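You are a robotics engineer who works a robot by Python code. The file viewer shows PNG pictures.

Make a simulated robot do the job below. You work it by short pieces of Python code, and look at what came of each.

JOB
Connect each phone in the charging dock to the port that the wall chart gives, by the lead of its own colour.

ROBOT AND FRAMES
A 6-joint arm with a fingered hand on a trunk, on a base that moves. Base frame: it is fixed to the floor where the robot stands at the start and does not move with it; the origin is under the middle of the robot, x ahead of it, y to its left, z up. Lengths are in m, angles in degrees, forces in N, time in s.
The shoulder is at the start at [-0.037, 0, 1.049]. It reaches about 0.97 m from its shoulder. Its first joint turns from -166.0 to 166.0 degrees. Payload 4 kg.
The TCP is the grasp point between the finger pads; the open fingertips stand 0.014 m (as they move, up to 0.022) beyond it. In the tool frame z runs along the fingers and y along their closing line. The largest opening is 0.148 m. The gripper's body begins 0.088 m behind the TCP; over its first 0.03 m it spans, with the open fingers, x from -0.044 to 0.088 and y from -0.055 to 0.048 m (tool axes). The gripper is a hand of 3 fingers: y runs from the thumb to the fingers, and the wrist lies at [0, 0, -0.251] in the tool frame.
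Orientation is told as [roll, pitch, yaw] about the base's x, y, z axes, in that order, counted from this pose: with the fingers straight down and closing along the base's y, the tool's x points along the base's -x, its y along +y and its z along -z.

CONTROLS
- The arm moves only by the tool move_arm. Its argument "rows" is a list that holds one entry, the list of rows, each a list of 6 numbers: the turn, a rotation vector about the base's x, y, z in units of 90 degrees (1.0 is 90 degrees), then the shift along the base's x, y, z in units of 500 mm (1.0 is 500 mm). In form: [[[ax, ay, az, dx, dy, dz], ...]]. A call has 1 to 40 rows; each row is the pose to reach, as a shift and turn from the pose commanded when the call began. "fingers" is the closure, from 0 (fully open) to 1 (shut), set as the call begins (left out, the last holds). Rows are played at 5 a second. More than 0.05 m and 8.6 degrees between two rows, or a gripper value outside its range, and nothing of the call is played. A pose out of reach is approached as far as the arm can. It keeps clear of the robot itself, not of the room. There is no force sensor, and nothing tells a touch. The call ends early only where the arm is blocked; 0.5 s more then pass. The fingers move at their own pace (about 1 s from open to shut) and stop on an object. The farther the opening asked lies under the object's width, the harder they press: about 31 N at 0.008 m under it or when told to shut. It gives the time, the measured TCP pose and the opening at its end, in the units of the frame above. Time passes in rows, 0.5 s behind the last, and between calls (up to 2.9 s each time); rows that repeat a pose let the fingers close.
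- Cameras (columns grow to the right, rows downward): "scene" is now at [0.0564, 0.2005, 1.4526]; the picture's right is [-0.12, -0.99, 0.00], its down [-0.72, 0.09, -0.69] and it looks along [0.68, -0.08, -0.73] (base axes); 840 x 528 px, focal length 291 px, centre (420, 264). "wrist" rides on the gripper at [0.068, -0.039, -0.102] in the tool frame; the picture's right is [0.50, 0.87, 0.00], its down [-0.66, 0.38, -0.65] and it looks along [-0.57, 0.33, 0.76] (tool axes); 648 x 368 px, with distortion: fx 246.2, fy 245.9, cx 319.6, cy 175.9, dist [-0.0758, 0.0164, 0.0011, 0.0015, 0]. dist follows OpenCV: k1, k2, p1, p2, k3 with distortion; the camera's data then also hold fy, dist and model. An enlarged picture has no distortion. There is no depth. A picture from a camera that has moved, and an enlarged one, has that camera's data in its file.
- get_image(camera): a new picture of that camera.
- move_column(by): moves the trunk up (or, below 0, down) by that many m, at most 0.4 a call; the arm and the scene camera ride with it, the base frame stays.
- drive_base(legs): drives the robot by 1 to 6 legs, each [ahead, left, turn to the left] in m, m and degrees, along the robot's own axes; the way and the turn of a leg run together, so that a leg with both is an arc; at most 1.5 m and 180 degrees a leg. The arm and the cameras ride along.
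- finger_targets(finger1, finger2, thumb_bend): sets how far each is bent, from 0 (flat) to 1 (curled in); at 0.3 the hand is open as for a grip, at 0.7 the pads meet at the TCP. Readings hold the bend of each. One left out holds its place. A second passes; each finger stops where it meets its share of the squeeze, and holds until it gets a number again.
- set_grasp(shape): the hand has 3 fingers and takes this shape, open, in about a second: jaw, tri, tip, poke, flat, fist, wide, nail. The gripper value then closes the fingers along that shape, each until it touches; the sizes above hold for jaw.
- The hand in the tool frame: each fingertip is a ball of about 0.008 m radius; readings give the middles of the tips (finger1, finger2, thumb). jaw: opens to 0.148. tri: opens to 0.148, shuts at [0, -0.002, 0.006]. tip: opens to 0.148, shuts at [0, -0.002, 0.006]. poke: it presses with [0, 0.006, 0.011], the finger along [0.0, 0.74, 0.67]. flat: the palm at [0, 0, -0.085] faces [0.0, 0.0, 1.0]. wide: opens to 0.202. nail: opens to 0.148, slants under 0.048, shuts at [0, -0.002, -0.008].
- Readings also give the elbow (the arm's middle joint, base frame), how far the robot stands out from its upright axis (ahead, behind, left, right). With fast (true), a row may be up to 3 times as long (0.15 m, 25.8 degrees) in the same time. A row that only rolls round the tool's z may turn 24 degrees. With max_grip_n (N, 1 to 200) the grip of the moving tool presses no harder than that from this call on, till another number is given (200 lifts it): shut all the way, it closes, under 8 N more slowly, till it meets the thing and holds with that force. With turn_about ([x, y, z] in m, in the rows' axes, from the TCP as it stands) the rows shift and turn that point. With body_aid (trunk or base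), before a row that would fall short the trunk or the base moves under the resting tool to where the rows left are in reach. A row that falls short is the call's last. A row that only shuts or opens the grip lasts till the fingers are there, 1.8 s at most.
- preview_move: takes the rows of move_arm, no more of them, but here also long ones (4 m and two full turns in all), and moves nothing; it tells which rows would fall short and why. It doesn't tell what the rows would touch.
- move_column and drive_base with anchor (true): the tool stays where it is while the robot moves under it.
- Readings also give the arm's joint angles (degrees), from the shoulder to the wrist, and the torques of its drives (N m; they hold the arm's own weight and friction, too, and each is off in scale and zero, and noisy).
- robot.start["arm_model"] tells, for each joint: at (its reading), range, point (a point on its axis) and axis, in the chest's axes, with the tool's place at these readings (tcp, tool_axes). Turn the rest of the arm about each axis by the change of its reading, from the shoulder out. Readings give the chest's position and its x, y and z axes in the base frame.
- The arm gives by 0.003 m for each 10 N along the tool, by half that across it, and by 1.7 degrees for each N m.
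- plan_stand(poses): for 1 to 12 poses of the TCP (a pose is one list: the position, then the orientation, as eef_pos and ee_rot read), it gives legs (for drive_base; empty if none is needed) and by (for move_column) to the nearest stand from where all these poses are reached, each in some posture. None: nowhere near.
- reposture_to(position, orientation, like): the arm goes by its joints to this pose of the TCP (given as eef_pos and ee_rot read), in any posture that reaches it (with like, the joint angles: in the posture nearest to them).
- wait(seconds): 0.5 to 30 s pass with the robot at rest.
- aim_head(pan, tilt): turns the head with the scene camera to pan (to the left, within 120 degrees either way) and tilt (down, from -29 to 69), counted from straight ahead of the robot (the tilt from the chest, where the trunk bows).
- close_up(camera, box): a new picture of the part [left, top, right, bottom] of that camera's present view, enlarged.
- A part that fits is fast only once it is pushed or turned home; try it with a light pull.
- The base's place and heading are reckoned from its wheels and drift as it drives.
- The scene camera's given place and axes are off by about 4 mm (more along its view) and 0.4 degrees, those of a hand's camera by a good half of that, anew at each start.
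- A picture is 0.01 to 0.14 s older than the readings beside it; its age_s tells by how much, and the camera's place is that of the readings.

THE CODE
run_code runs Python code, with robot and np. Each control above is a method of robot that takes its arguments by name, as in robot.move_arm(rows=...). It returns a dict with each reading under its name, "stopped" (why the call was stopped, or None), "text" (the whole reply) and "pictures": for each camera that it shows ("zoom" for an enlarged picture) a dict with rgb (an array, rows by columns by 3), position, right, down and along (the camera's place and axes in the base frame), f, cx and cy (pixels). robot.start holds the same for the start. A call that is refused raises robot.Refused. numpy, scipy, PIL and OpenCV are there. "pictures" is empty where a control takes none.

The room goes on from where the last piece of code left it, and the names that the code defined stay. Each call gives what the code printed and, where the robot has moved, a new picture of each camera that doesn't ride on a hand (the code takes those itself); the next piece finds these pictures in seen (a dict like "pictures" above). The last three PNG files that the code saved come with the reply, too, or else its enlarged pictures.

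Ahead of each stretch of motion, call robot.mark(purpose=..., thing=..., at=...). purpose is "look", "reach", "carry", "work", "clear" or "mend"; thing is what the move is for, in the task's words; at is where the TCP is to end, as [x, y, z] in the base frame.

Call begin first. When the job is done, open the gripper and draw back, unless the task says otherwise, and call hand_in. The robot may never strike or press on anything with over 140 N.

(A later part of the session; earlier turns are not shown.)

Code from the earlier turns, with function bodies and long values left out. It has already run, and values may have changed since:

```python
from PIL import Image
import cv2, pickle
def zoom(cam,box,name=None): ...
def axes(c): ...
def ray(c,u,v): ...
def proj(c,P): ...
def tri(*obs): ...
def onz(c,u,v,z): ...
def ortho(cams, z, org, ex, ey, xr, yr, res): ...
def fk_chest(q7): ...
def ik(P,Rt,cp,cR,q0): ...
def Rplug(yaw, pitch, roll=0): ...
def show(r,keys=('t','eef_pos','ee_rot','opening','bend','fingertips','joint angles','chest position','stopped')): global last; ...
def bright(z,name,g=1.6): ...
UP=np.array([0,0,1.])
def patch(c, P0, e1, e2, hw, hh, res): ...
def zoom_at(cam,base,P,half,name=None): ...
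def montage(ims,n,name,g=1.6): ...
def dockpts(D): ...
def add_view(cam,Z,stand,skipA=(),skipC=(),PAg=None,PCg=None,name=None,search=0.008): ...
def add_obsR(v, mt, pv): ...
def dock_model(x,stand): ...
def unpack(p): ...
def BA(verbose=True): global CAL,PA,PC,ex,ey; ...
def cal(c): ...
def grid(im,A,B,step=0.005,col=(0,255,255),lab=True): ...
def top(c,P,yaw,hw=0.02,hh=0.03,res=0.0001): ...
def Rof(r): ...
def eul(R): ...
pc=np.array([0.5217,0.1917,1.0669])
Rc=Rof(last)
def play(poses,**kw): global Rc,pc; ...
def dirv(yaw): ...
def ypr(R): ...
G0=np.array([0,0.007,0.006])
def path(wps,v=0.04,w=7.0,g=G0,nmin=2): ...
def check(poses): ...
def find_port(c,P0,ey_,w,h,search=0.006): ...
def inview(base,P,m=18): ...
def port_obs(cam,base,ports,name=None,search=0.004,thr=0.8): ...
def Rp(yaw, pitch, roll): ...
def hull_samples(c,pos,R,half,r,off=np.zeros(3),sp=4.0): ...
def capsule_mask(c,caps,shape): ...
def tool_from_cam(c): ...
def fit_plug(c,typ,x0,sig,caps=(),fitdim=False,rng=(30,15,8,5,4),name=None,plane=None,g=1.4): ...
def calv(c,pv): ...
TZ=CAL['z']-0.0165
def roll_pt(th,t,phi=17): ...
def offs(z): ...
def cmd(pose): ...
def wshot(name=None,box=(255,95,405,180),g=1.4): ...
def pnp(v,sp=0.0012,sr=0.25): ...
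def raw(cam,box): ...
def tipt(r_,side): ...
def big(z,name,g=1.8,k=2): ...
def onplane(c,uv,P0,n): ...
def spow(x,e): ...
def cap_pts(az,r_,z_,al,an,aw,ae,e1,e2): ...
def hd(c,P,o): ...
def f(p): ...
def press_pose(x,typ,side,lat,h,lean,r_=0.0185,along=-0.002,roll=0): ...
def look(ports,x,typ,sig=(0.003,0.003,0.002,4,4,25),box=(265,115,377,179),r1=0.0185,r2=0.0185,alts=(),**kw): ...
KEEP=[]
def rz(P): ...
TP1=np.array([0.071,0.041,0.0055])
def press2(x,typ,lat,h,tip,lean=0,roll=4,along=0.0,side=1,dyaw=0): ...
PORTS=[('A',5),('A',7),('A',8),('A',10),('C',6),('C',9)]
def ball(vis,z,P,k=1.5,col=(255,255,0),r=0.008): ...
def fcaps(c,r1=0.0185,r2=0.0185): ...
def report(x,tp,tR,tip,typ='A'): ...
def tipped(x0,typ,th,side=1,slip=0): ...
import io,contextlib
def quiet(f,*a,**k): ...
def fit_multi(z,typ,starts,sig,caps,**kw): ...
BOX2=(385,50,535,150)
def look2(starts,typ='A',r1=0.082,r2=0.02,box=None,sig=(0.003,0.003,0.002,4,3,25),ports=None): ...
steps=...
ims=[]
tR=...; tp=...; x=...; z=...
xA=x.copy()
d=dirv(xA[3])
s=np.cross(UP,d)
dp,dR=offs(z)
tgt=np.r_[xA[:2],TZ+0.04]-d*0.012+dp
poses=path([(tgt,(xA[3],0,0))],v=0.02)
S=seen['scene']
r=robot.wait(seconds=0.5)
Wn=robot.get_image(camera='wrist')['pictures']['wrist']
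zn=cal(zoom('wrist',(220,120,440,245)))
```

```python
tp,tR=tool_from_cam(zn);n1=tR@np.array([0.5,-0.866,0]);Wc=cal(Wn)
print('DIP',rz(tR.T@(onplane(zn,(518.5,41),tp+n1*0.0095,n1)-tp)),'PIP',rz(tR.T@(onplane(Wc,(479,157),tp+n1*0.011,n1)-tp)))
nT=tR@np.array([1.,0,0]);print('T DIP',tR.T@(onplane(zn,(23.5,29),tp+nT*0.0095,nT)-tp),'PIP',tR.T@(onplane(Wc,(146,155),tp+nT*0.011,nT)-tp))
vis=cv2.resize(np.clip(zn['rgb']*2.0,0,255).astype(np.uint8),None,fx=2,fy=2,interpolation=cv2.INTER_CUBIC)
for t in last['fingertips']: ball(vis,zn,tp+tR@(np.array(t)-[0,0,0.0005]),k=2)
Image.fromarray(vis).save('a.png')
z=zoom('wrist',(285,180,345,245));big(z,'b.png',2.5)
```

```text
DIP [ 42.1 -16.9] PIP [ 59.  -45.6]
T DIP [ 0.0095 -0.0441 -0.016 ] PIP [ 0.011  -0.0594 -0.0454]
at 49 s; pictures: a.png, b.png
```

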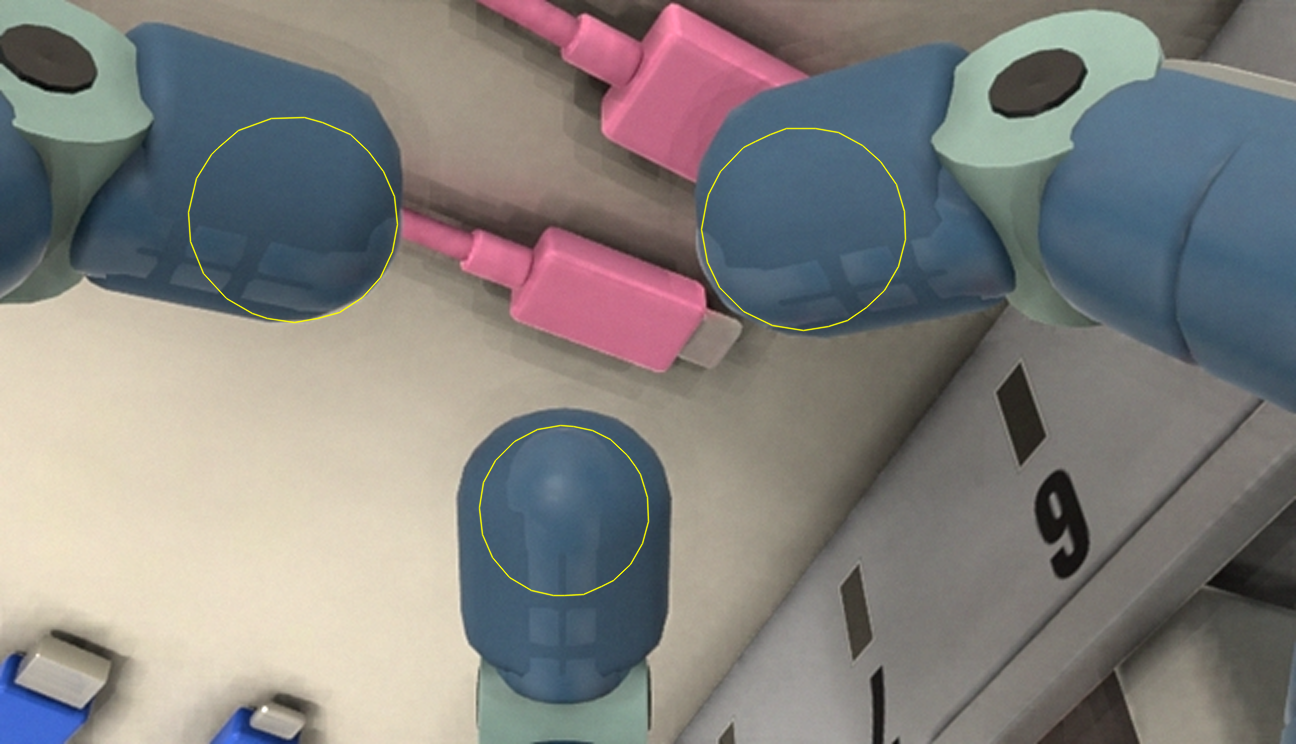

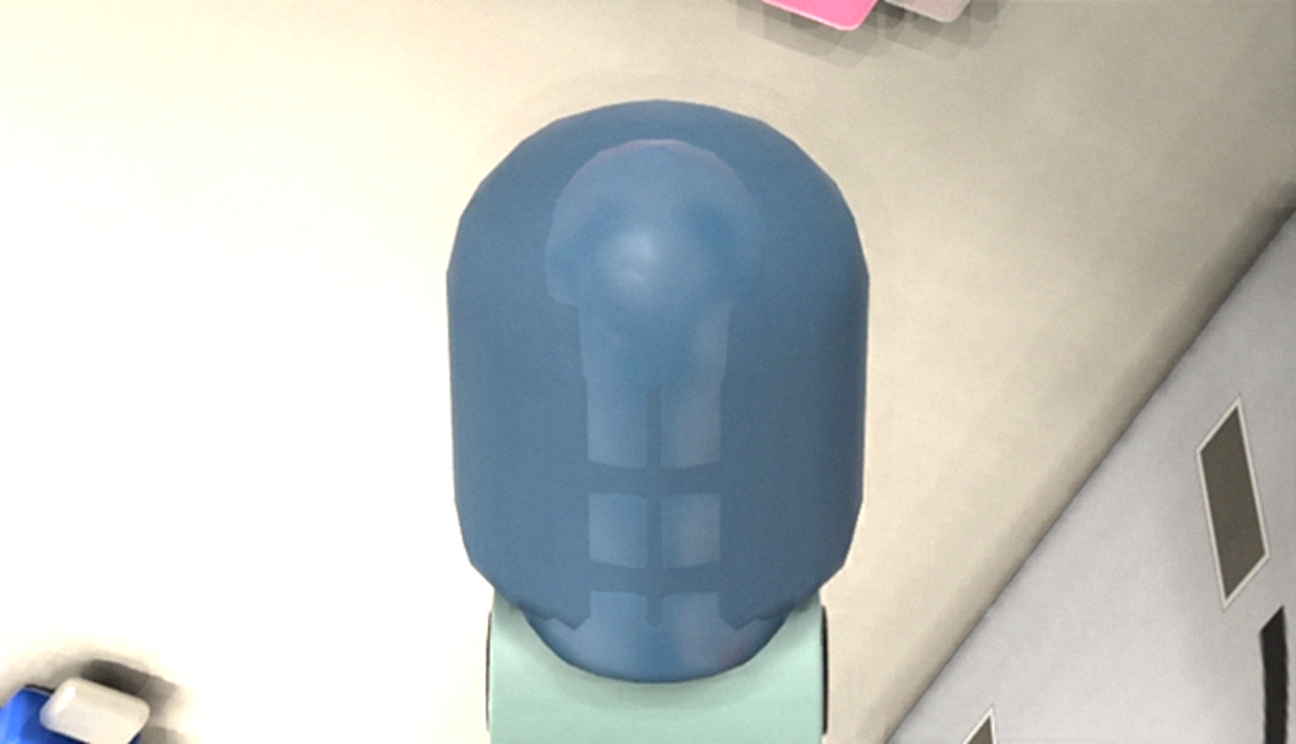

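```python
PORTS=[('A',4),('A',6),('A',7),('A',8),('C',4),('C',7),('C',8)]
pv=pnp(port_obs('wrist',Wn,PORTS));zn=calv(zoom('wrist',(220,120,440,245)),pv);dp,dR=offs(zn)
robot.mark(purpose='mend',thing='pink lead, large plug',at=list(map(float,pc)))
r=robot.finger_targets(finger1=0.625,finger2=0.625,thumb_bend=0.0);show(r)
G1=np.array([0,0.0115,0.0056])
R=Rplug(xA[3],10);Pg=np.r_[xA[:2],TZ+0.030]-d*0.002
poses=path([(Pg-R@G1+dp+R@G0,(xA[3],10,0))],v=0.01,w=3);check(poses)
r=play(poses)
r=robot.wait(seconds=0.5);show(r)
W=robot.get_image(camera='wrist')['pictures']['wrist'];big(W,'a.png',1.4)
S=seen['scene'];bright(zoom_at('scene',cal(S),xA[:3]-d*0.06,80),'c.png',1.5)
```

```text
pnp n 7 rms mm 0.042 pv [-0.7  -0.41  1.09] [ 0.01 -0.22  0.02]
{'t': 50.6, 'eef_pos': [0.6215, 0.1994, 0.8448], 'ee_rot': [0.0, 0.0, -74.5], 'opening': 0.1102, 'bend': [0.62, 0.62, 0.01], 'fingertips': [[0.02, 0.0111, 0.0063], [-0.0191, 0.0114, 0.006], [-0.0005, -0.1113, -0.0131]], 'joint angles': [4.0, 3.3, 0.0, 104.2, 1.0, 58.9, 4.7], 'chest position': [0.1642, 0.0212, 0.9016], 'stopped': None}
rows 6 end [  4.  -1. 113.  -0.  44.   6.] min|J5| 44 max step [0. 1. 2. 0. 3. 0.] ikerr 0.0
{'t': 52.1, 'eef_pos': [0.6255, 0.2013, 0.8354], 'fingertips': [[0.02, 0.0119, 0.0059], [-0.0191, 0.0114, 0.006], [0.0001, -0.1119, -0.0157]], 'joint angles': [3.2, -1.0, 0.0, 113.0, -0.5, 44.3, 6.4], 'joint torques': [0.63, -14.0, -0.39, -6.59, 0.04, -0.12, 0.16], 'stopped': None}
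  err mm [-1.3  0.   1.9] deg [-0.07 -0.12  0.06]
{'t': 52.6, 'eef_pos': [0.6255, 0.2012, 0.8355], 'ee_rot': [10.1, -0.1, -74.4], 'opening': 0.1114, 'bend': [0.62, 0.62, 0.0], 'fingertips': [[0.02, 0.0119, 0.0059], [-0.0191, 0.0114, 0.006], [0.0001, -0.1119, -0.0157]], 'joint angles': [3.2, -1.0, 0.0, 113.0, -0.5, 44.3, 6.4], 'chest position': [0.1642, 0.0212, 0.9016], 'stopped': None}
at 53 s; pictures: scene, a.png, c.png
```

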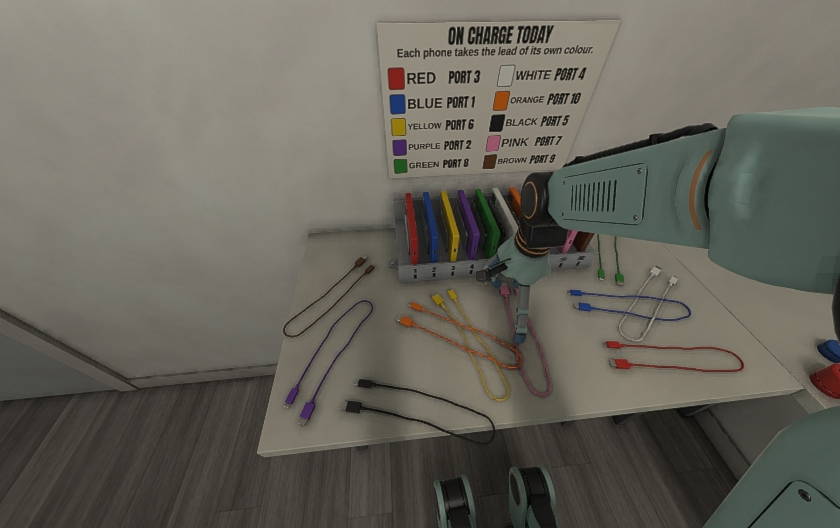

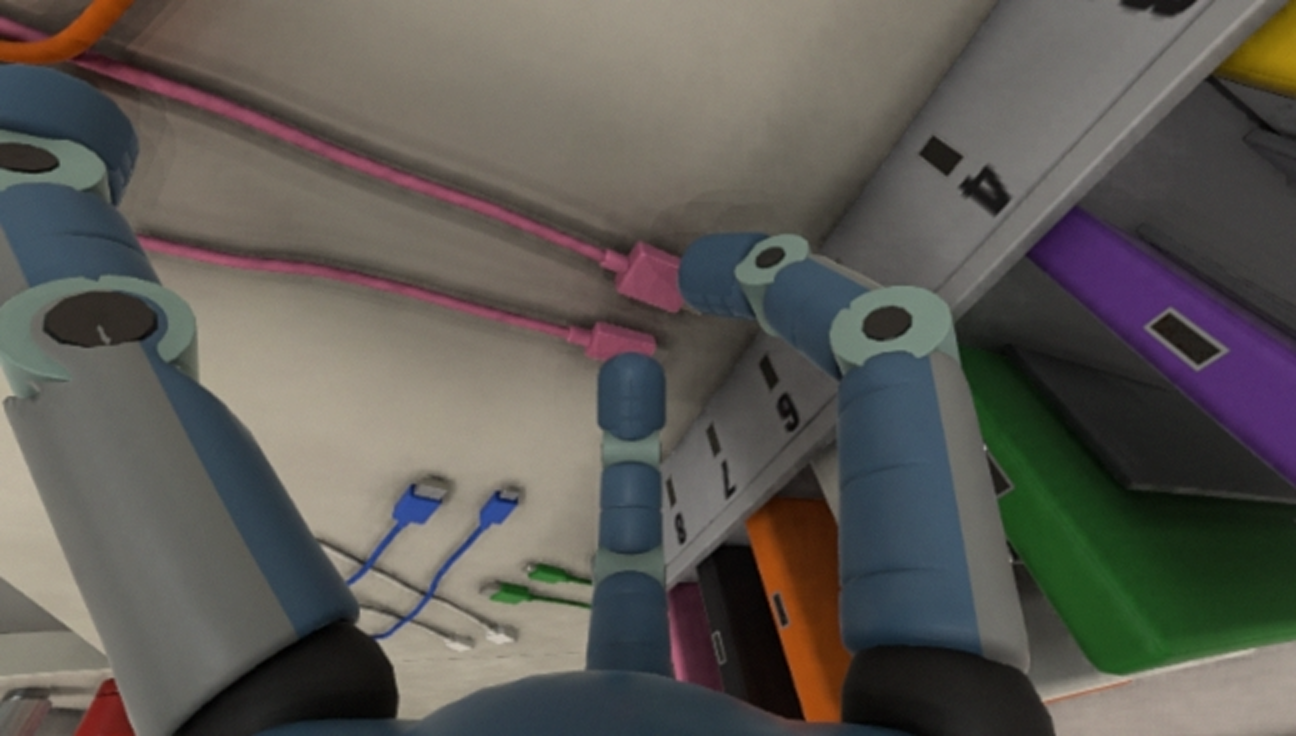

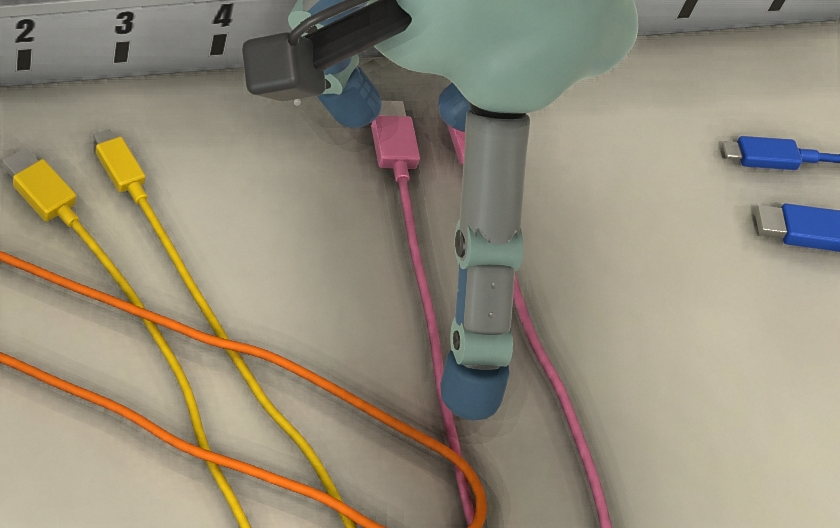

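```python
PORTS=[('A',4),('A',6),('A',7),('A',8),('C',4),('C',7),('C',8)]
pv=pnp(port_obs('wrist',W,PORTS))
BOX3=(255,95,405,180)
z=calv(zoom('wrist',BOX3),pv);tp,tR=tool_from_cam(z);dp,dR=offs(z)
def fcaps(c,r1=0.0185,r2=0.0185,thumb='out'):
    tp,tR=tool_from_cam(c);caps=[]
    for s,r_ in((1,r1),(-1,r2)):
        u=np.array([s*0.866,0.5,0]);k=np.array([0,0,1.]);I=lambda a:np.interp(r_,[0.008,0.0188,0.043,0.082],a)
        t=u*(r_+0.0015)+k*0.0055;d=u*I([0.025,0.0348,0.0557,0.0765])+k*I([-0.010,-0.0112,-0.0129,-0.0168]);p=u*I([0.042,0.048,0.061,0.0646])+k*I([-0.039,-0.0413,-0.0465,-0.049]);m=u*0.033+k*(-0.095)
        caps+=[(t,d,0.0112),(d,p,0.012),(p,m,0.014)]
    caps+=[(np.array([0,-0.112,-0.016]),np.array([0,-0.035,-0.095]),0.013)]
    return [(tp+tR@a,tp+tR@b,r) for a,b,r in caps]
xA,vis=fit_plug(z,'A',xA,(0.003,0.003,0.0002,4,0.5,0.5),caps=fcaps(z,0.023,0.023));xA[4:]=0
d=dirv(xA[3]);s=np.cross(UP,d)
TT=np.array([0,-0.112,-0.016])
zc=calv(zoom('wrist',(0,0,200,114)),pv);zS=cal(zoom_at('scene',cal(S),xA[:3]-d*0.1,60))
ims=[]
for c in (zc,zS):
    P0=np.r_[xA[:2],TZ+0.0018]-d*0.105
    im,A,B=patch(c,P0,-s,d,0.04,0.05,0.00015);im=grid(im,A,B,0.01)
    Tp=tp+tR@TT-P0;cv2.circle(im,(int((0.04-Tp@s)/0.00015),int((0.05-Tp@d)/0.00015)),int(0.008/0.00015),(255,255,0),1);ims.append(im)
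montage(ims,2,'a.png',1.4)
print('thumb along,lat,h',(tp+tR@TT-xA[:3])@d,(tp+tR@TT-xA[:3])@s,(tp+tR@TT)[2]-TZ)
```

```text
pnp n 7 rms mm 0.04 pv [-0.16 -0.51  1.18] [ 0.   -0.12  0.1 ]
fit A [0.6392 0.2068 0.8032] [15.6  0.1 -0.1] dims  n 77 inl 77 med px 0.08 sd [0.11 0.07 0.17] [0.3 0.4 0.4]
thumb along,lat,h -0.12780596199113017 -7.380655531350429e-05 0.029913767900725974
at 53 s; pictures: a.png
```

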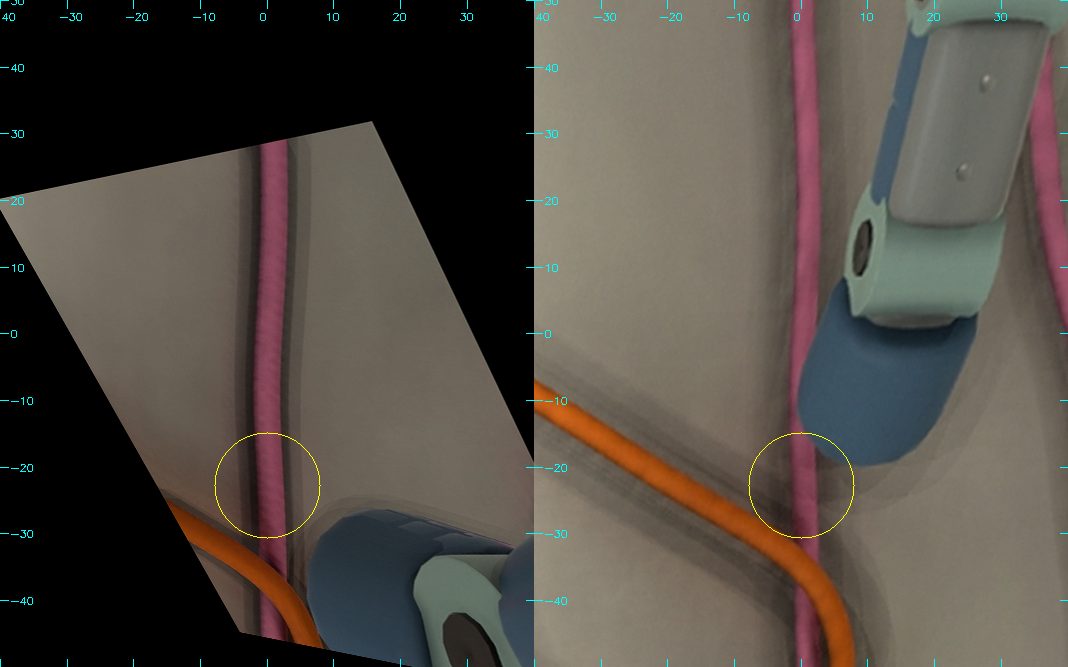

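```python
robot.mark(purpose='work',thing='pink lead: roll the cord to turn the large plug on edge',at=list(map(float,pc-UP*0.019)))
r=robot.finger_targets(thumb_bend=0.08);show(r)
TT=np.array(r['fingertips'][2])*[0,1,1]-[0,0,0.0004]
def lean_for(TT,dh=0.001):
    a,b=-TT[1]+0.00685,0.0056-TT[2];return np.degrees(np.arctan2(b,a)+np.arcsin(dh/np.hypot(a,b)))
L=lean_for(TT);print(TT,L)
GP=np.array([0,0.00685,0.0056])
def roll_pose(x,clat,u,h,L,TT,side=1,along=-0.004,off=0.002,t0=0.0012):
    """thumb at the cord's lateral place clat (left +) plus u along the roll; pinch middle off to the roll side"""
    d=dirv(x[3]);s=np.cross(UP,d);ln=np.hypot(-TT[1]+GP[1],GP[2]-TT[2])
    a=np.r_[x[:2],0]+d*along+s*side*off;tl=clat-side*t0
    dy=np.degrees(np.arcsin((side*off-tl)/ln));R=Rplug(x[3]+dy,L)
    T=a+R@(TT-GP)+s*side*u;T[2]=TZ+h
    return T-R@TT,R
steps=[[(0,0.024),(0,0.017),(0,0.013),(0,0.0115),(0,0.0103)],[(0.0015,0.0103),(0.003,0.0103)],[(0.0045,0.0103),(0.006,0.0103)]]
ims=[]
def report2(x,tp,tR):
    T=tp+tR@TT-xA[:3];Gm=tp+tR@GP-xA[:3]
    print('  thumb lat,h',np.round(np.array([T@s,T[2]+xA[2]-TZ])*1e3,1),'pinch along,lat,h',np.round(np.array([Gm@d,Gm@s,Gm[2]+xA[2]-TZ])*1e3,1),'plug along,lat,up',np.round(np.array([(x[:3]-xA[:3])@d,(x[:3]-xA[:3])@s,x[2]-TZ])*1e3,1),'ypr',np.round(x[3:],1))
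for st,thg in zip(steps,(5,35,70)):
    r=play([cmd(roll_pose(xA,-0.0005,u,h,L,TT)) for u,h in st])
    x,vis,z,tp,tR=look2([tipped(xA,'A',t) for t in (0,thg,thg+20)],r1=0.023,r2=0.023,box=BOX3);ims.append(cv2.resize(vis,None,fx=0.66,fy=0.66,interpolation=cv2.INTER_AREA));report2(x,tp,tR)
    ims.append(np.clip(zoom('wrist',(0,0,260,148))['rgb']*1.4,0,255).astype(np.uint8))
montage(ims,2,'a.png',1)
```

```text
{'t': 53.9, 'eef_pos': [0.6255, 0.2012, 0.8354], 'ee_rot': [10.1, -0.1, -74.4], 'opening': 0.1098, 'bend': [0.62, 0.62, 0.13], 'fingertips': [[0.02, 0.0119, 0.0059], [-0.0191, 0.0114, 0.006], [0.0003, -0.1108, -0.0106]], 'joint angles': [3.2, -1.0, 0.0, 113.0, -0.5, 44.3, 6.4], 'chest position': [0.1642, 0.0212, 0.9016], 'stopped': None}
[ 0.     -0.1108 -0.011 ] 8.513447857150164
{'t': 55.3, 'eef_pos': [0.6278, 0.2046, 0.8158], 'fingertips': [[0.02, 0.0119, 0.0059], [-0.0191, 0.0114, 0.006], [-0.0005, -0.1105, -0.0123]], 'joint angles': [3.2, 1.8, 0.0, 112.4, 0.0, 43.9, 4.4], 'joint torques': [1.31, -14.27, -0.44, -6.87, 0.11, -0.09, 0.07], 'stopped': None}
  err mm [-1.6  0.8  0.4] deg [-0.09 -0.06 -0.06]
fit A [0.6391 0.2067 0.8032] [15.5 -0.2 -0.4] dims  n 101 inl 101 med px 0.08 sd [0.18 0.11 0.23] [0.3 0.5 0.7]
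  thumb lat,h [-1.9 10.3] pinch along,lat,h [-4.  2. 11.] plug along,lat,up [-0.1 -0.   4. ] ypr [15.5 -0.2 -0.4]
{'t': 56.0, 'eef_pos': [0.6272, 0.2065, 0.8162], 'fingertips': [[0.02, 0.0119, 0.0059], [-0.0191, 0.0114, 0.006], [-0.0005, -0.1105, -0.0123]], 'joint angles': [2.8, 1.7, 0.0, 112.3, -0.2, 44.0, 4.9], 'joint torques': [0.87, -14.27, -0.51, -6.4, 0.16, -0.11, 0.1], 'stopped': None}
  err mm [-1.3 -0.2  0.8] deg [-0.09 -0.06 -0.06]
fit A [0.639  0.2068 0.8032] [15.5 -0.3 -0.8] dims  n 87 inl 87 med px 0.13 sd [0.17 0.11 0.23] [0.4 0.5 0.8]
  thumb lat,h [ 1.  10.8] pinch along,lat,h [-4.   4.7 11.6] plug along,lat,up [-0.1  0.1  4. ] ypr [15.5 -0.3 -0.8]
{'t': 56.8, 'eef_pos': [0.6283, 0.2105, 0.8165], 'fingertips': [[0.02, 0.0119, 0.0059], [-0.0191, 0.0114, 0.006], [-0.0005, -0.1105, -0.0123]], 'joint angles': [2.4, 1.9, 0.0, 112.0, -0.5, 44.0, 5.6], 'joint torques': [1.03, -14.13, -0.49, -7.09, 0.13, 0.02, 0.11], 'stopped': None}
  err mm [0.6 1.  1.1] deg [-0.09 -0.06 -0.06]
fit A [0.6384 0.2096 0.803 ] [17.4 -0.2 -1. ] dims  n 92 inl 92 med px 0.13 sd [0.17 0.11 0.22] [0.4 0.5 0.7]
  thumb lat,h [ 4.2 10.7] pinch along,lat,h [-3.1  7.8 11.5] plug along,lat,up [0.1 2.9 3.8] ypr [17.4 -0.2 -1. ]
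at 57 s; pictures: scene, a.png
```

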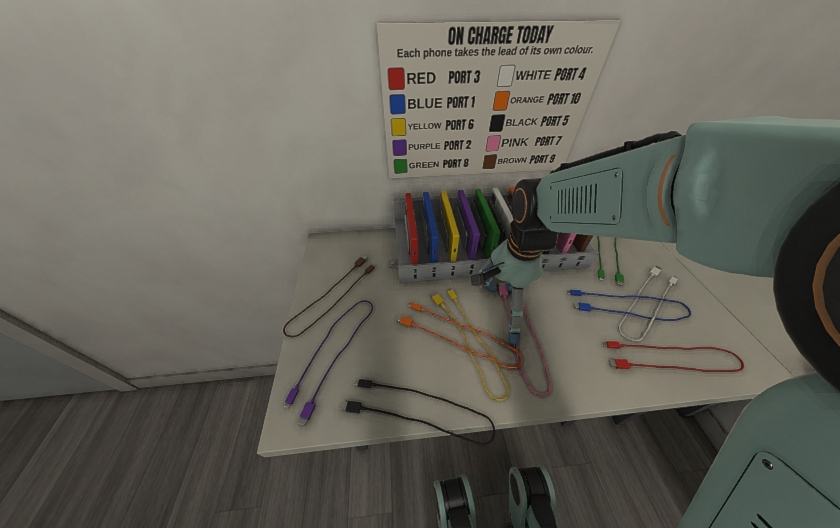

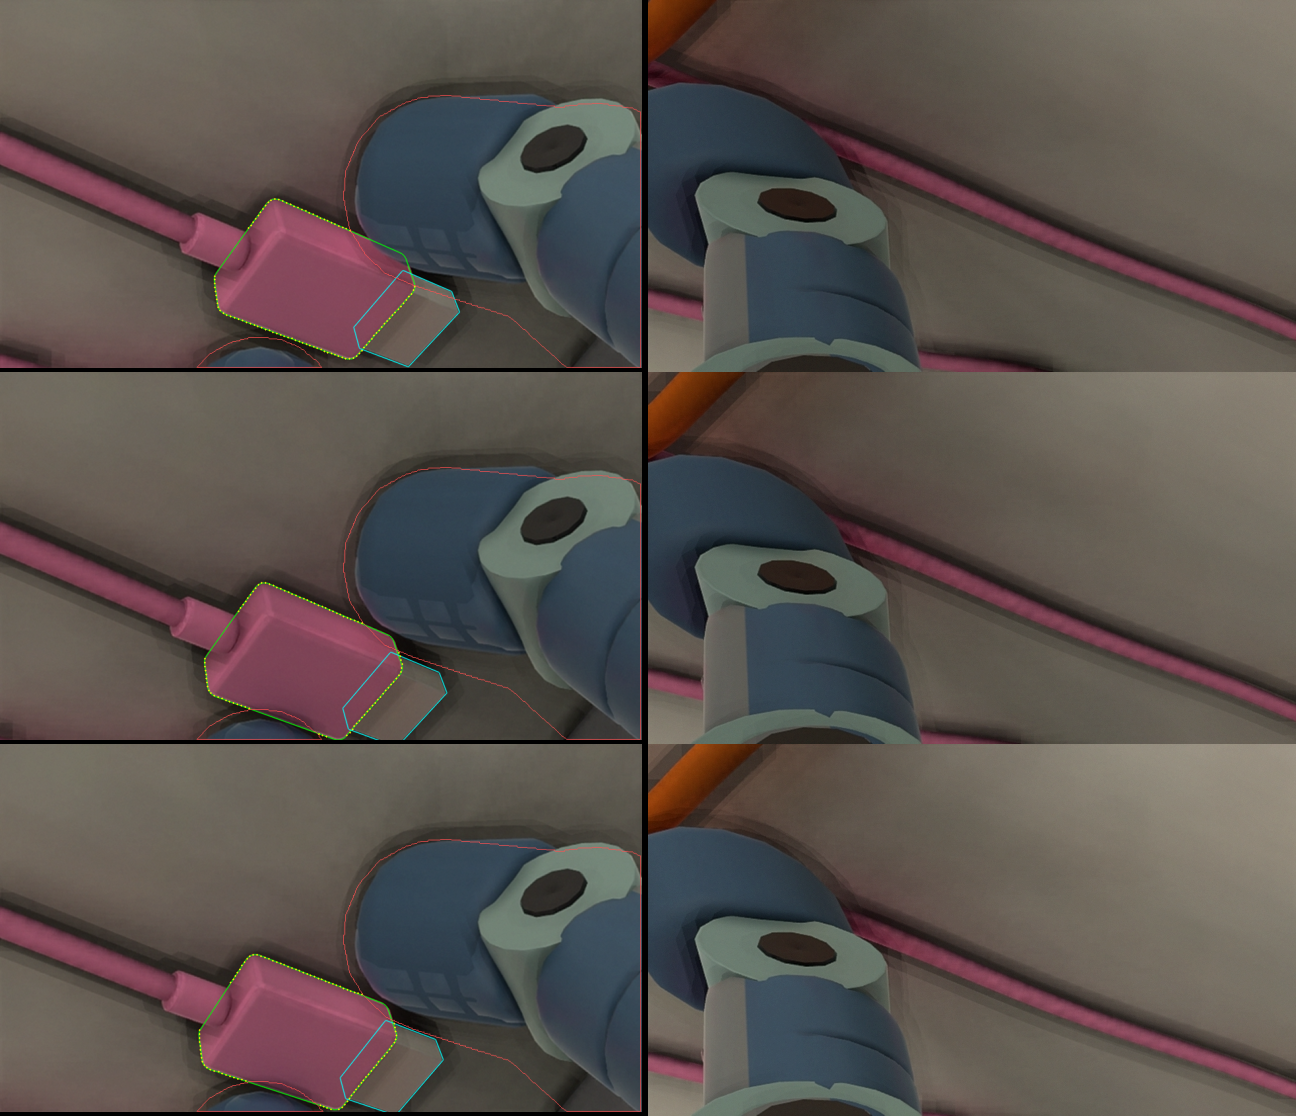

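```python
xA=x.copy();xA[4:]=0;xA[2]=TZ+0.0039;d=dirv(xA[3]);s=np.cross(UP,d);dp,dR=offs(z)
TT=np.array([0,-0.1103,-0.0125]);L=lean_for(TT,0.0025);print(L)
S=seen['scene'];zS=cal(zoom_at('scene',cal(S),xA[:3]-d*0.1,60))
P0=np.r_[xA[:2],TZ+0.0018]-d*0.105
im,A,B=patch(zS,P0,-s,d,0.04,0.05,0.00015);im=grid(im,A,B,0.01)
vis=np.clip(zS['rgb']*1.4,0,255).astype(np.uint8);ball(vis,zS,tp+tR@TT,k=1)
W=robot.get_image(camera='wrist')['pictures']['wrist'];pv=pnp(port_obs('wrist',W,PORTS));zc=calv(zoom('wrist',(0,0,200,114)),pv)
v2=np.clip(zc['rgb']*1.4,0,255).astype(np.uint8);ball(v2,zc,tp+tR@TT,k=1)
montage([im,vis,v2],2,'a.png',1)
```

```text
9.991363733716005
pnp n 5 rms mm 0.022 pv [ 0.03 -0.54 -1.05] [-0.11 -0.14  0.07]
at 57 s; pictures: a.png
```

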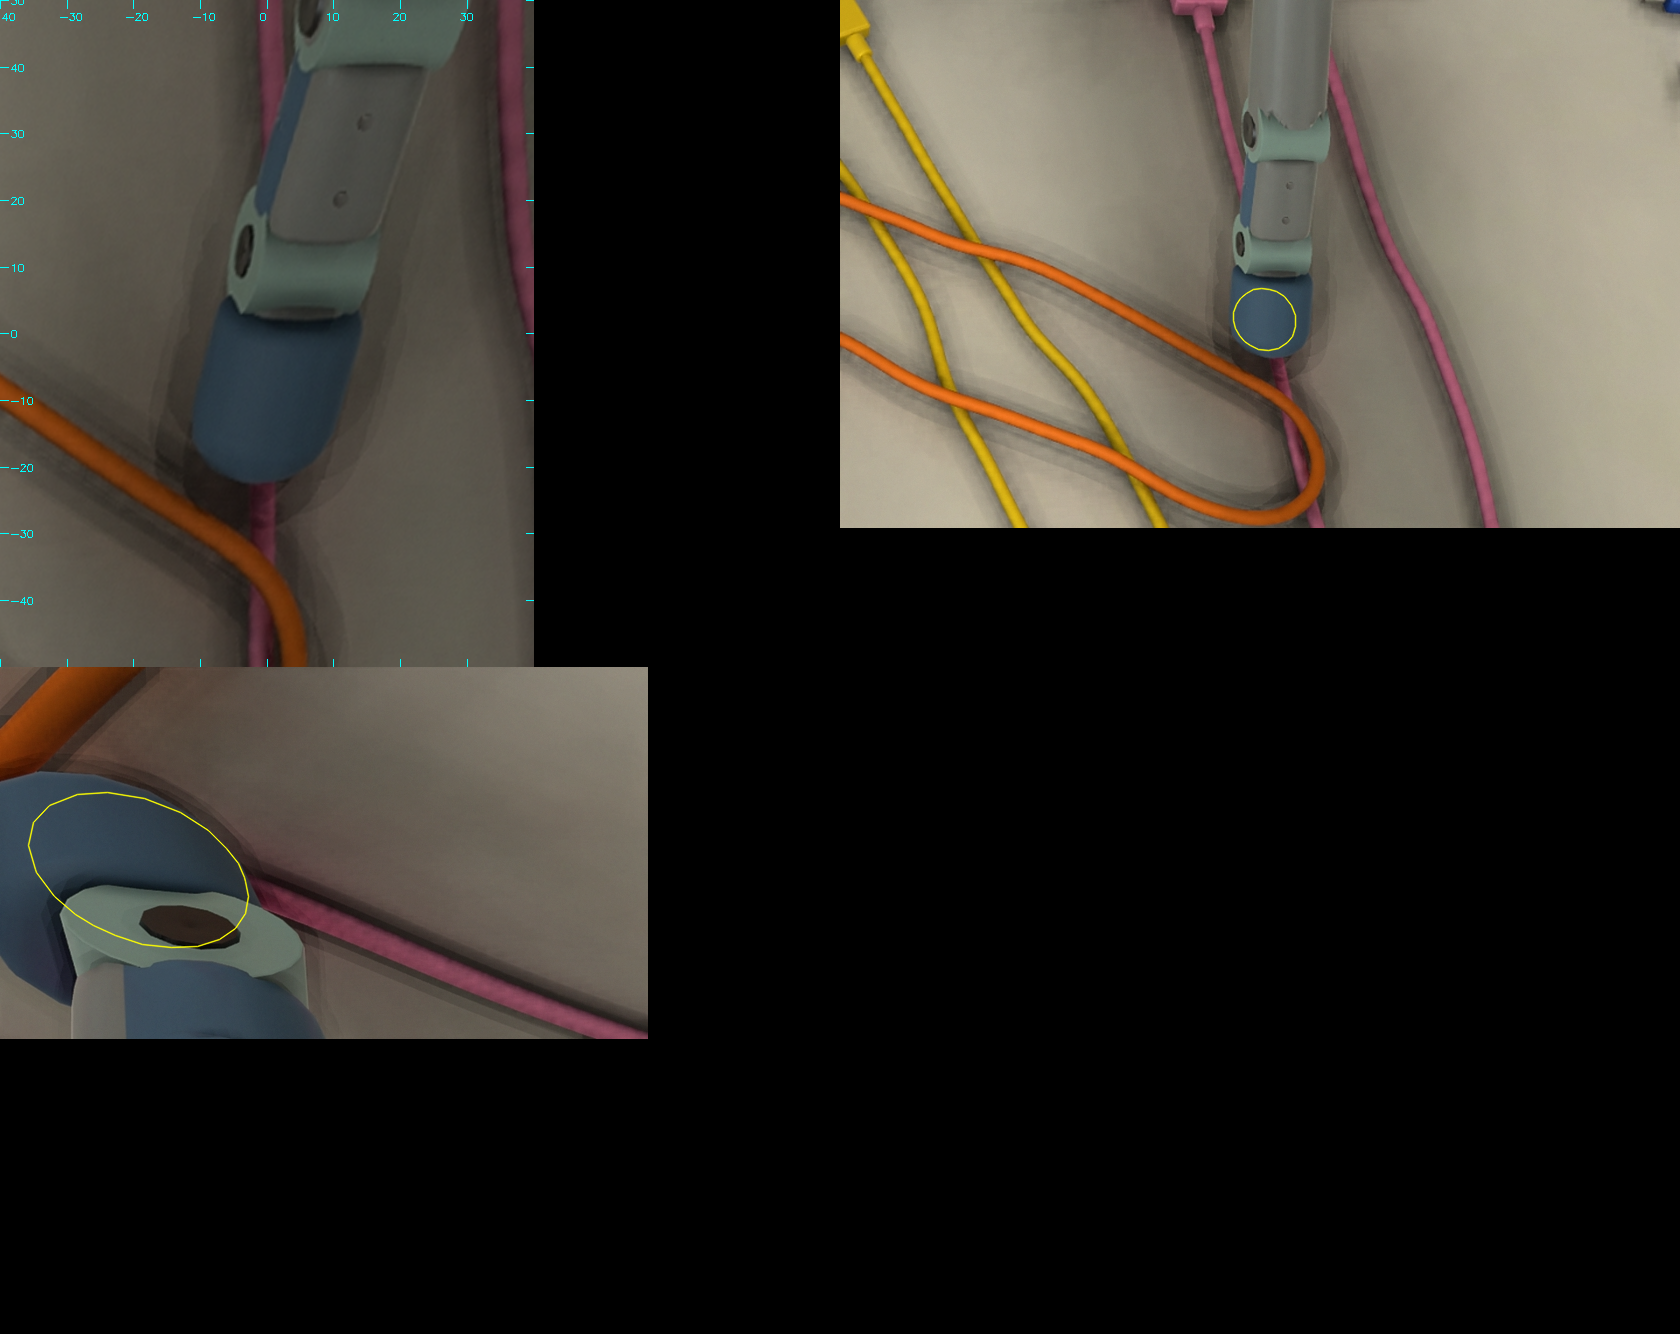

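```python
robot.mark(purpose='mend',thing='pink lead: roll the cord to turn the large plug on edge',at=list(map(float,pc)))
r=play([cmd(roll_pose(xA,0.0015,u,h,L,TT,off=0.0025)) for u,h in [(0.002,0.014),(0,0.016)]])
r=robot.finger_targets(finger1=0.6,finger2=0.6);show(r)
steps=[[(0,0.013),(0,0.011),(0,0.009)],[(0.0015,0.009),(0.003,0.009)],[(0.0045,0.009),(0.006,0.009)]]
ims=[]
for st,thg in zip(steps,(5,30,60)):
    r=play([cmd(roll_pose(xA,0.0015,u,h,L,TT,off=0.0025)) for u,h in st])
    x,vis,z,tp,tR=look2([tipped(xA,'A',t) for t in (0,thg,thg+25)],r1=0.028,r2=0.028,box=BOX3);ims.append(cv2.resize(vis,None,fx=0.66,fy=0.66,interpolation=cv2.INTER_AREA));report2(x,tp,tR)
    ims.append(np.clip(zoom('wrist',(0,0,260,148))['rgb']*1.4,0,255).astype(np.uint8))
montage(ims,2,'a.png',1)
```

```text
{'t': 57.5, 'eef_pos': [0.6281, 0.2076, 0.8225], 'fingertips': [[0.02, 0.0119, 0.0059], [-0.0191, 0.0114, 0.006], [-0.0005, -0.1105, -0.0123]], 'joint angles': [2.8, 0.3, 0.0, 113.2, -0.1, 42.9, 3.9], 'joint torques': [1.42, -13.5, -0.21, -7.13, 0.17, 0.0, 0.07], 'stopped': None}
  err mm [0.6 0.9 0.3] deg [-0.09 -0.22 -0.35]
{'t': 58.4, 'eef_pos': [0.628, 0.2076, 0.8225], 'ee_rot': [10.0, -0.1, -71.9], 'opening': 0.113, 'bend': [0.6, 0.6, 0.24], 'fingertips': [[0.0233, 0.0136, 0.0065], [-0.0226, 0.0129, 0.0057], [-0.0005, -0.1105, -0.0123]], 'joint angles': [2.8, 0.4, 0.0, 113.2, -0.2, 42.9, 4.0], 'chest position': [0.1642, 0.0212, 0.9016], 'stopped': None}
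{'t': 59.4, 'eef_pos': [0.6257, 0.2071, 0.8168], 'fingertips': [[0.0233, 0.0136, 0.0065], [-0.0226, 0.0129, 0.0057], [0.0002, -0.1107, -0.0134]], 'joint angles': [2.8, 0.9, 0.0, 113.6, -0.2, 42.2, 4.0], 'joint torques': [1.02, -12.78, -0.43, -6.03, 0.15, 0.09, 0.13], 'stopped': None}
  err mm [-1.8  0.4  1.6] deg [-0.21  0.16 -0.25]
fit A [0.6381 0.2096 0.8032] [17.7 -0.2 -0.4] dims  n 123 inl 123 med px 0.13 sd [0.16 0.09 0.2 ] [0.3 0.4 0.6]
  thumb lat,h [ 0.8 10. ] pinch along,lat,h [-5.   2.6 12. ] plug along,lat,up [-0.3  0.1  4. ] ypr [17.7 -0.2 -0.4]
{'t': 60.0, 'eef_pos': [0.6251, 0.2105, 0.8151], 'fingertips': [[0.0233, 0.0136, 0.0065], [-0.0226, 0.0129, 0.0057], [-0.0003, -0.1118, -0.0132]], 'joint angles': [2.4, 1.0, 0.0, 113.5, -0.4, 42.3, 4.4], 'joint torques': [0.43, -14.25, -0.57, -6.2, 0.21, -0.18, 0.24], 'stopped': None}
  err mm [-1.5  0.9 -0.1] deg [-0.24  0.25 -0.15]
fit A [0.6376 0.2095 0.8031] [17.2 -0.3 -0.6] dims  n 120 inl 120 med px 0.1 sd [0.17 0.1  0.21] [0.3 0.4 0.6]
  thumb lat,h [ 2.9 10. ] pinch along,lat,h [-5.3  5.  11.9] plug along,lat,up [-0.9  0.1  3.9] ypr [17.2 -0.3 -0.6]
{'t': 60.8, 'eef_pos': [0.6238, 0.2135, 0.8162], 'fingertips': [[0.0233, 0.0136, 0.0065], [-0.0226, 0.0129, 0.0057], [-0.0003, -0.1118, -0.0132]], 'joint angles': [1.9, 1.1, 0.0, 113.4, -0.7, 42.2, 5.1], 'joint torques': [0.71, -13.55, -0.51, -7.12, 0.32, -0.12, 0.12], 'stopped': None}
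  err mm [-1.9  1.1  1. ] deg [-0.21  0.16 -0.15]
fit A [0.6375 0.2097 0.8031] [15.6 -0.4 -0.6] dims  n 100 inl 100 med px 0.11 sd [0.19 0.11 0.22] [0.4 0.5 0.7]
  thumb lat,h [6.5 9.8] pinch along,lat,h [-4.6  8.4 11.7] plug along,lat,up [-0.8  0.4  3.9] ypr [15.6 -0.4 -0.6]
at 61 s; pictures: scene, a.png
```

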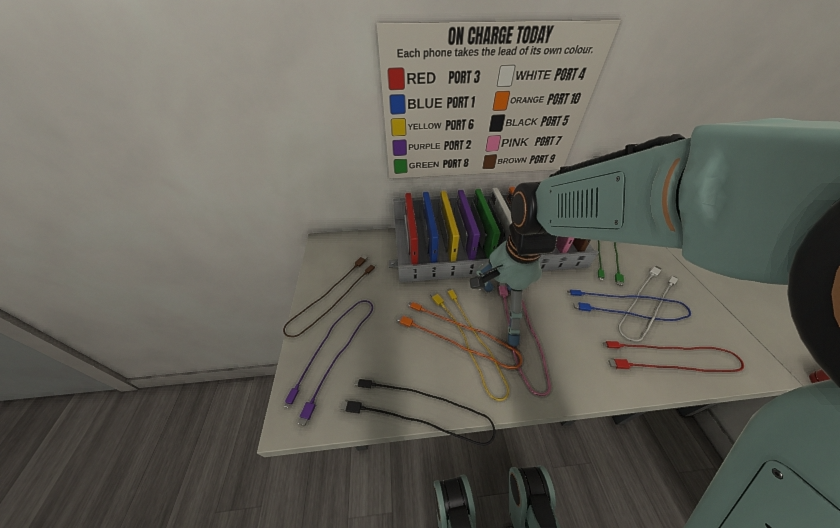

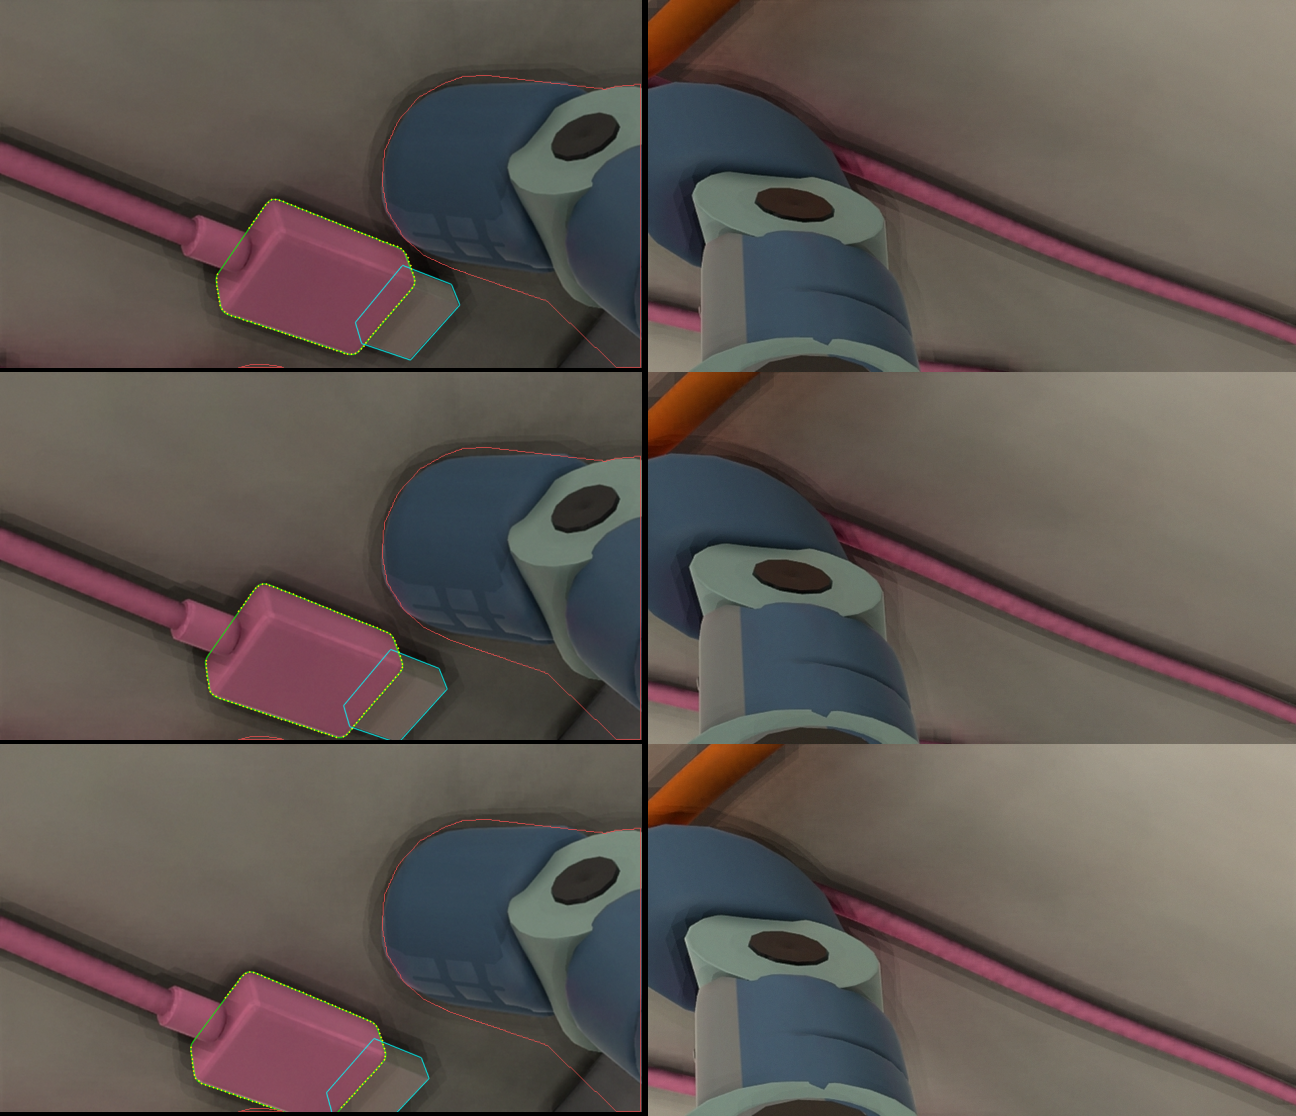

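```python
L2=lean_for(TT,0.0062);print(L2)
robot.mark(purpose='mend',thing='pink lead: roll the cord to turn the large plug on edge',at=list(map(float,pc)))
xB=x.copy();xB[4:]=0
steps=[[(0.006,0.0072,(L+L2)/2),(0.006,0.0055,L2),(0.004,0.0055,L2),(0.002,0.0055,L2)],[(0.0,0.0055,L2),(-0.002,0.0055,L2)]]
ims=[]
for st,thg in zip(steps,(25,50)):
    r=play([cmd(roll_pose(xA,0.0015,u,h,LL,TT,off=0.0025)) for u,h,LL in st])
    x,vis,z,tp,tR=look2([tipped(xB,'A',t,-1) for t in (0,thg,thg+25)],r1=0.028,r2=0.028,box=(255,110,405,195));ims.append(cv2.resize(vis,None,fx=0.66,fy=0.66,interpolation=cv2.INTER_AREA));report2(x,tp,tR)
    ims.append(np.clip(zoom('wrist',(0,0,260,148))['rgb']*1.4,0,255).astype(np.uint8))
montage(ims,2,'a.png',1)
```

```text
11.781020556809224
{'t': 61.9, 'eef_pos': [0.6255, 0.2092, 0.8183], 'fingertips': [[0.0233, 0.0136, 0.0065], [-0.0226, 0.0129, 0.0057], [0.0001, -0.1125, -0.0135]], 'joint angles': [2.4, 0.3, 0.0, 114.5, -0.5, 40.7, 4.8], 'joint torques': [1.85, -11.69, -0.29, -4.56, -0.58, -0.16, -0.16], 'stopped': None}
  err mm [-1.2  0.6  3.1] deg [-0.3   0.75 -0.35]
fit A [0.6364 0.2096 0.8031] [15.  -0.2 -0.5] dims  n 122 inl 122 med px 0.09 sd [0.16 0.09 0.2 ] [0.3 0.4 0.6]
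  thumb lat,h [3.7 8.5] pinch along,lat,h [-4.8  5.2 12.8] plug along,lat,up [-2.   0.6  3.9] ypr [15.  -0.2 -0.5]
{'t': 62.7, 'eef_pos': [0.626, 0.2064, 0.8191], 'fingertips': [[0.0233, 0.0136, 0.0065], [-0.0226, 0.0129, 0.0057], [0.0001, -0.1125, -0.0135]], 'joint angles': [3.0, 0.2, 0.0, 114.7, -0.1, 40.6, 4.1], 'joint torques': [1.92, -12.46, -0.62, -5.04, -0.49, -0.22, -0.18], 'stopped': None}
  err mm [-1.9  1.6  3.9] deg [-0.3   0.75 -0.45]
fit A [0.6355 0.2093 0.8032] [17.  -0.3 -0.3] dims  n 124 inl 123 med px 0.11 sd [0.16 0.09 0.2 ] [0.3 0.4 0.6]
  thumb lat,h [-0.1  8.3] pinch along,lat,h [-5.3  1.2 12.7] plug along,lat,up [-2.9  0.5  4. ] ypr [17.  -0.3 -0.3]
at 63 s; pictures: scene, a.png
```

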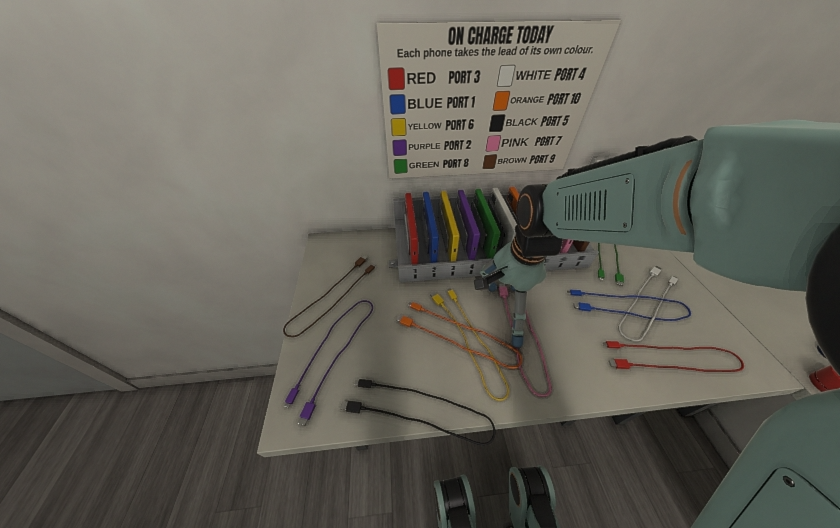

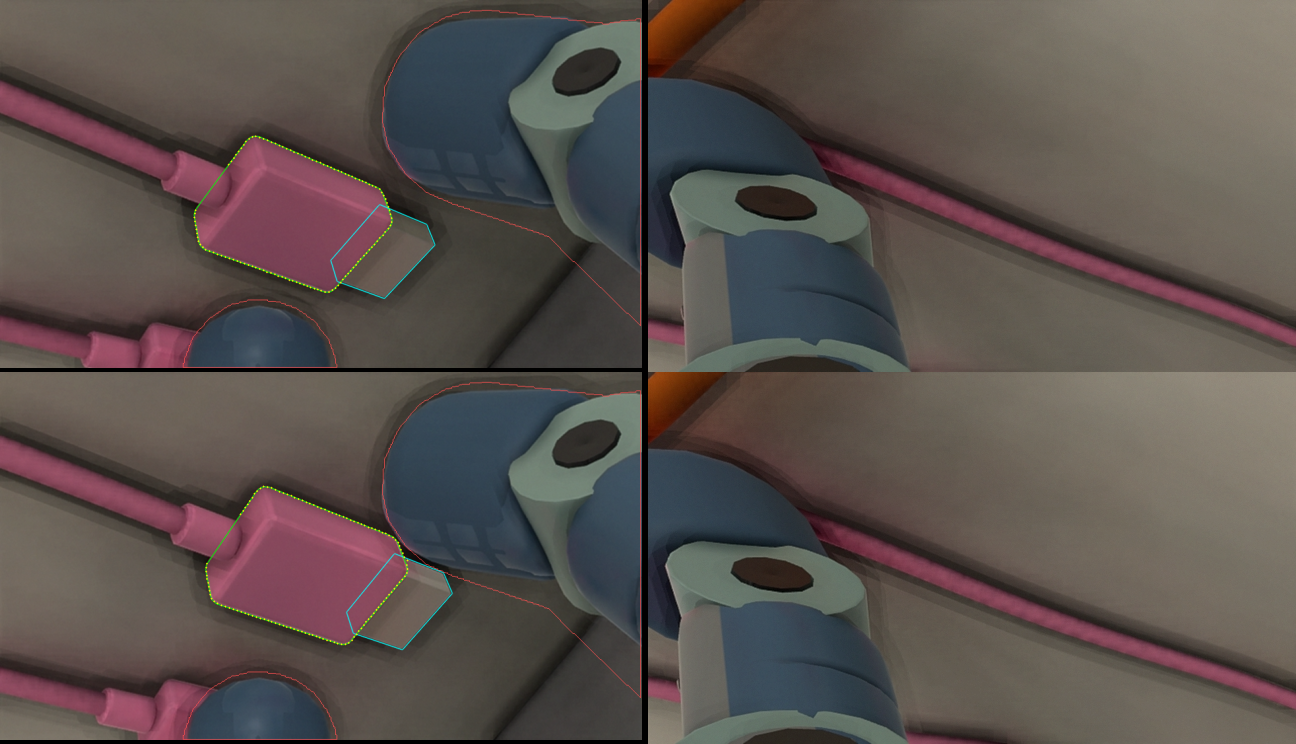

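```python
xA=x.copy();xA[4:]=0;xA[2]=TZ+0.0039;d=dirv(xA[3]);s=np.cross(UP,d)
robot.mark(purpose='mend',thing='pink lead, large plug',at=list(map(float,pc+UP*0.02)))
R=Rplug(xA[3],13);Pg=np.r_[xA[:2],TZ+0.032]-d*0.004+s*0.001
poses=path([(pc+Rc@G0+UP*0.012,ypr(Rc)),(Pg-R@GP+dp+R@G0,(xA[3],13,0))],v=0.01,w=3)
r=play(poses)
r=play([poses[-1]]*3,fingers=0.665)
r=robot.wait(seconds=1.0);show(r)
r=robot.finger_targets(finger1=0.6,finger2=0.6);show(r)
W=robot.get_image(camera='wrist')['pictures']['wrist'];big(W,'a.png',1.4)
```

```text
{'t': 63.9, 'eef_pos': [0.6248, 0.2055, 0.8353], 'fingertips': [[0.0233, 0.0136, 0.0065], [-0.0226, 0.0129, 0.0057], [0.0003, -0.1109, -0.0133]], 'joint angles': [2.6, -2.7, 0.0, 115.5, -0.9, 40.4, 5.7], 'joint torques': [1.68, -12.61, -0.29, -7.16, 0.16, -0.1, 0.05], 'stopped': None}
  err mm [0.1 0.4 0. ] deg [-0.13 -0.25  0.05]
{'t': 66.2, 'eef_pos': [0.6248, 0.2054, 0.8351], 'fingertips': [[0.0273, 0.0168, -0.0067], [-0.0284, 0.0155, -0.0076], [-0.0001, -0.0336, -0.0072]], 'joint angles': [2.6, -2.7, 0.0, 115.5, -0.9, 40.4, 5.7], 'joint torques': [1.18, -13.05, -0.3, -6.95, 0.1, -0.12, 0.11], 'stopped': None}
  err mm [ 0.1  0.3 -0.2] deg [-0.16 -0.15  0.05]
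{'t': 67.2, 'eef_pos': [0.6248, 0.2054, 0.8351], 'ee_rot': [13.1, -0.2, -72.9], 'opening': 0.0497, 'bend': [0.6, 0.6, 0.48], 'fingertips': [[0.0273, 0.0168, -0.0067], [-0.0284, 0.0155, -0.0076], [-0.0001, -0.0336, -0.0072]], 'joint angles': [2.6, -2.7, 0.0, 115.5, -0.9, 40.4, 5.7], 'chest position': [0.1642, 0.0212, 0.9016], 'stopped': None}
{'t': 68.5, 'eef_pos': [0.6248, 0.2054, 0.8351], 'ee_rot': [13.1, -0.2, -72.9], 'opening': 0.0368, 'bend': [0.61, 0.6, 0.45], 'fingertips': [[0.0219, 0.0132, 0.0044], [-0.0233, 0.013, 0.0054], [-0.0001, -0.0319, -0.0069]], 'joint angles': [2.6, -2.7, 0.0, 115.5, -0.9, 40.4, 5.7], 'chest position': [0.1642, 0.0212, 0.9016], 'stopped': None}
at 68 s; pictures: scene, a.png
```

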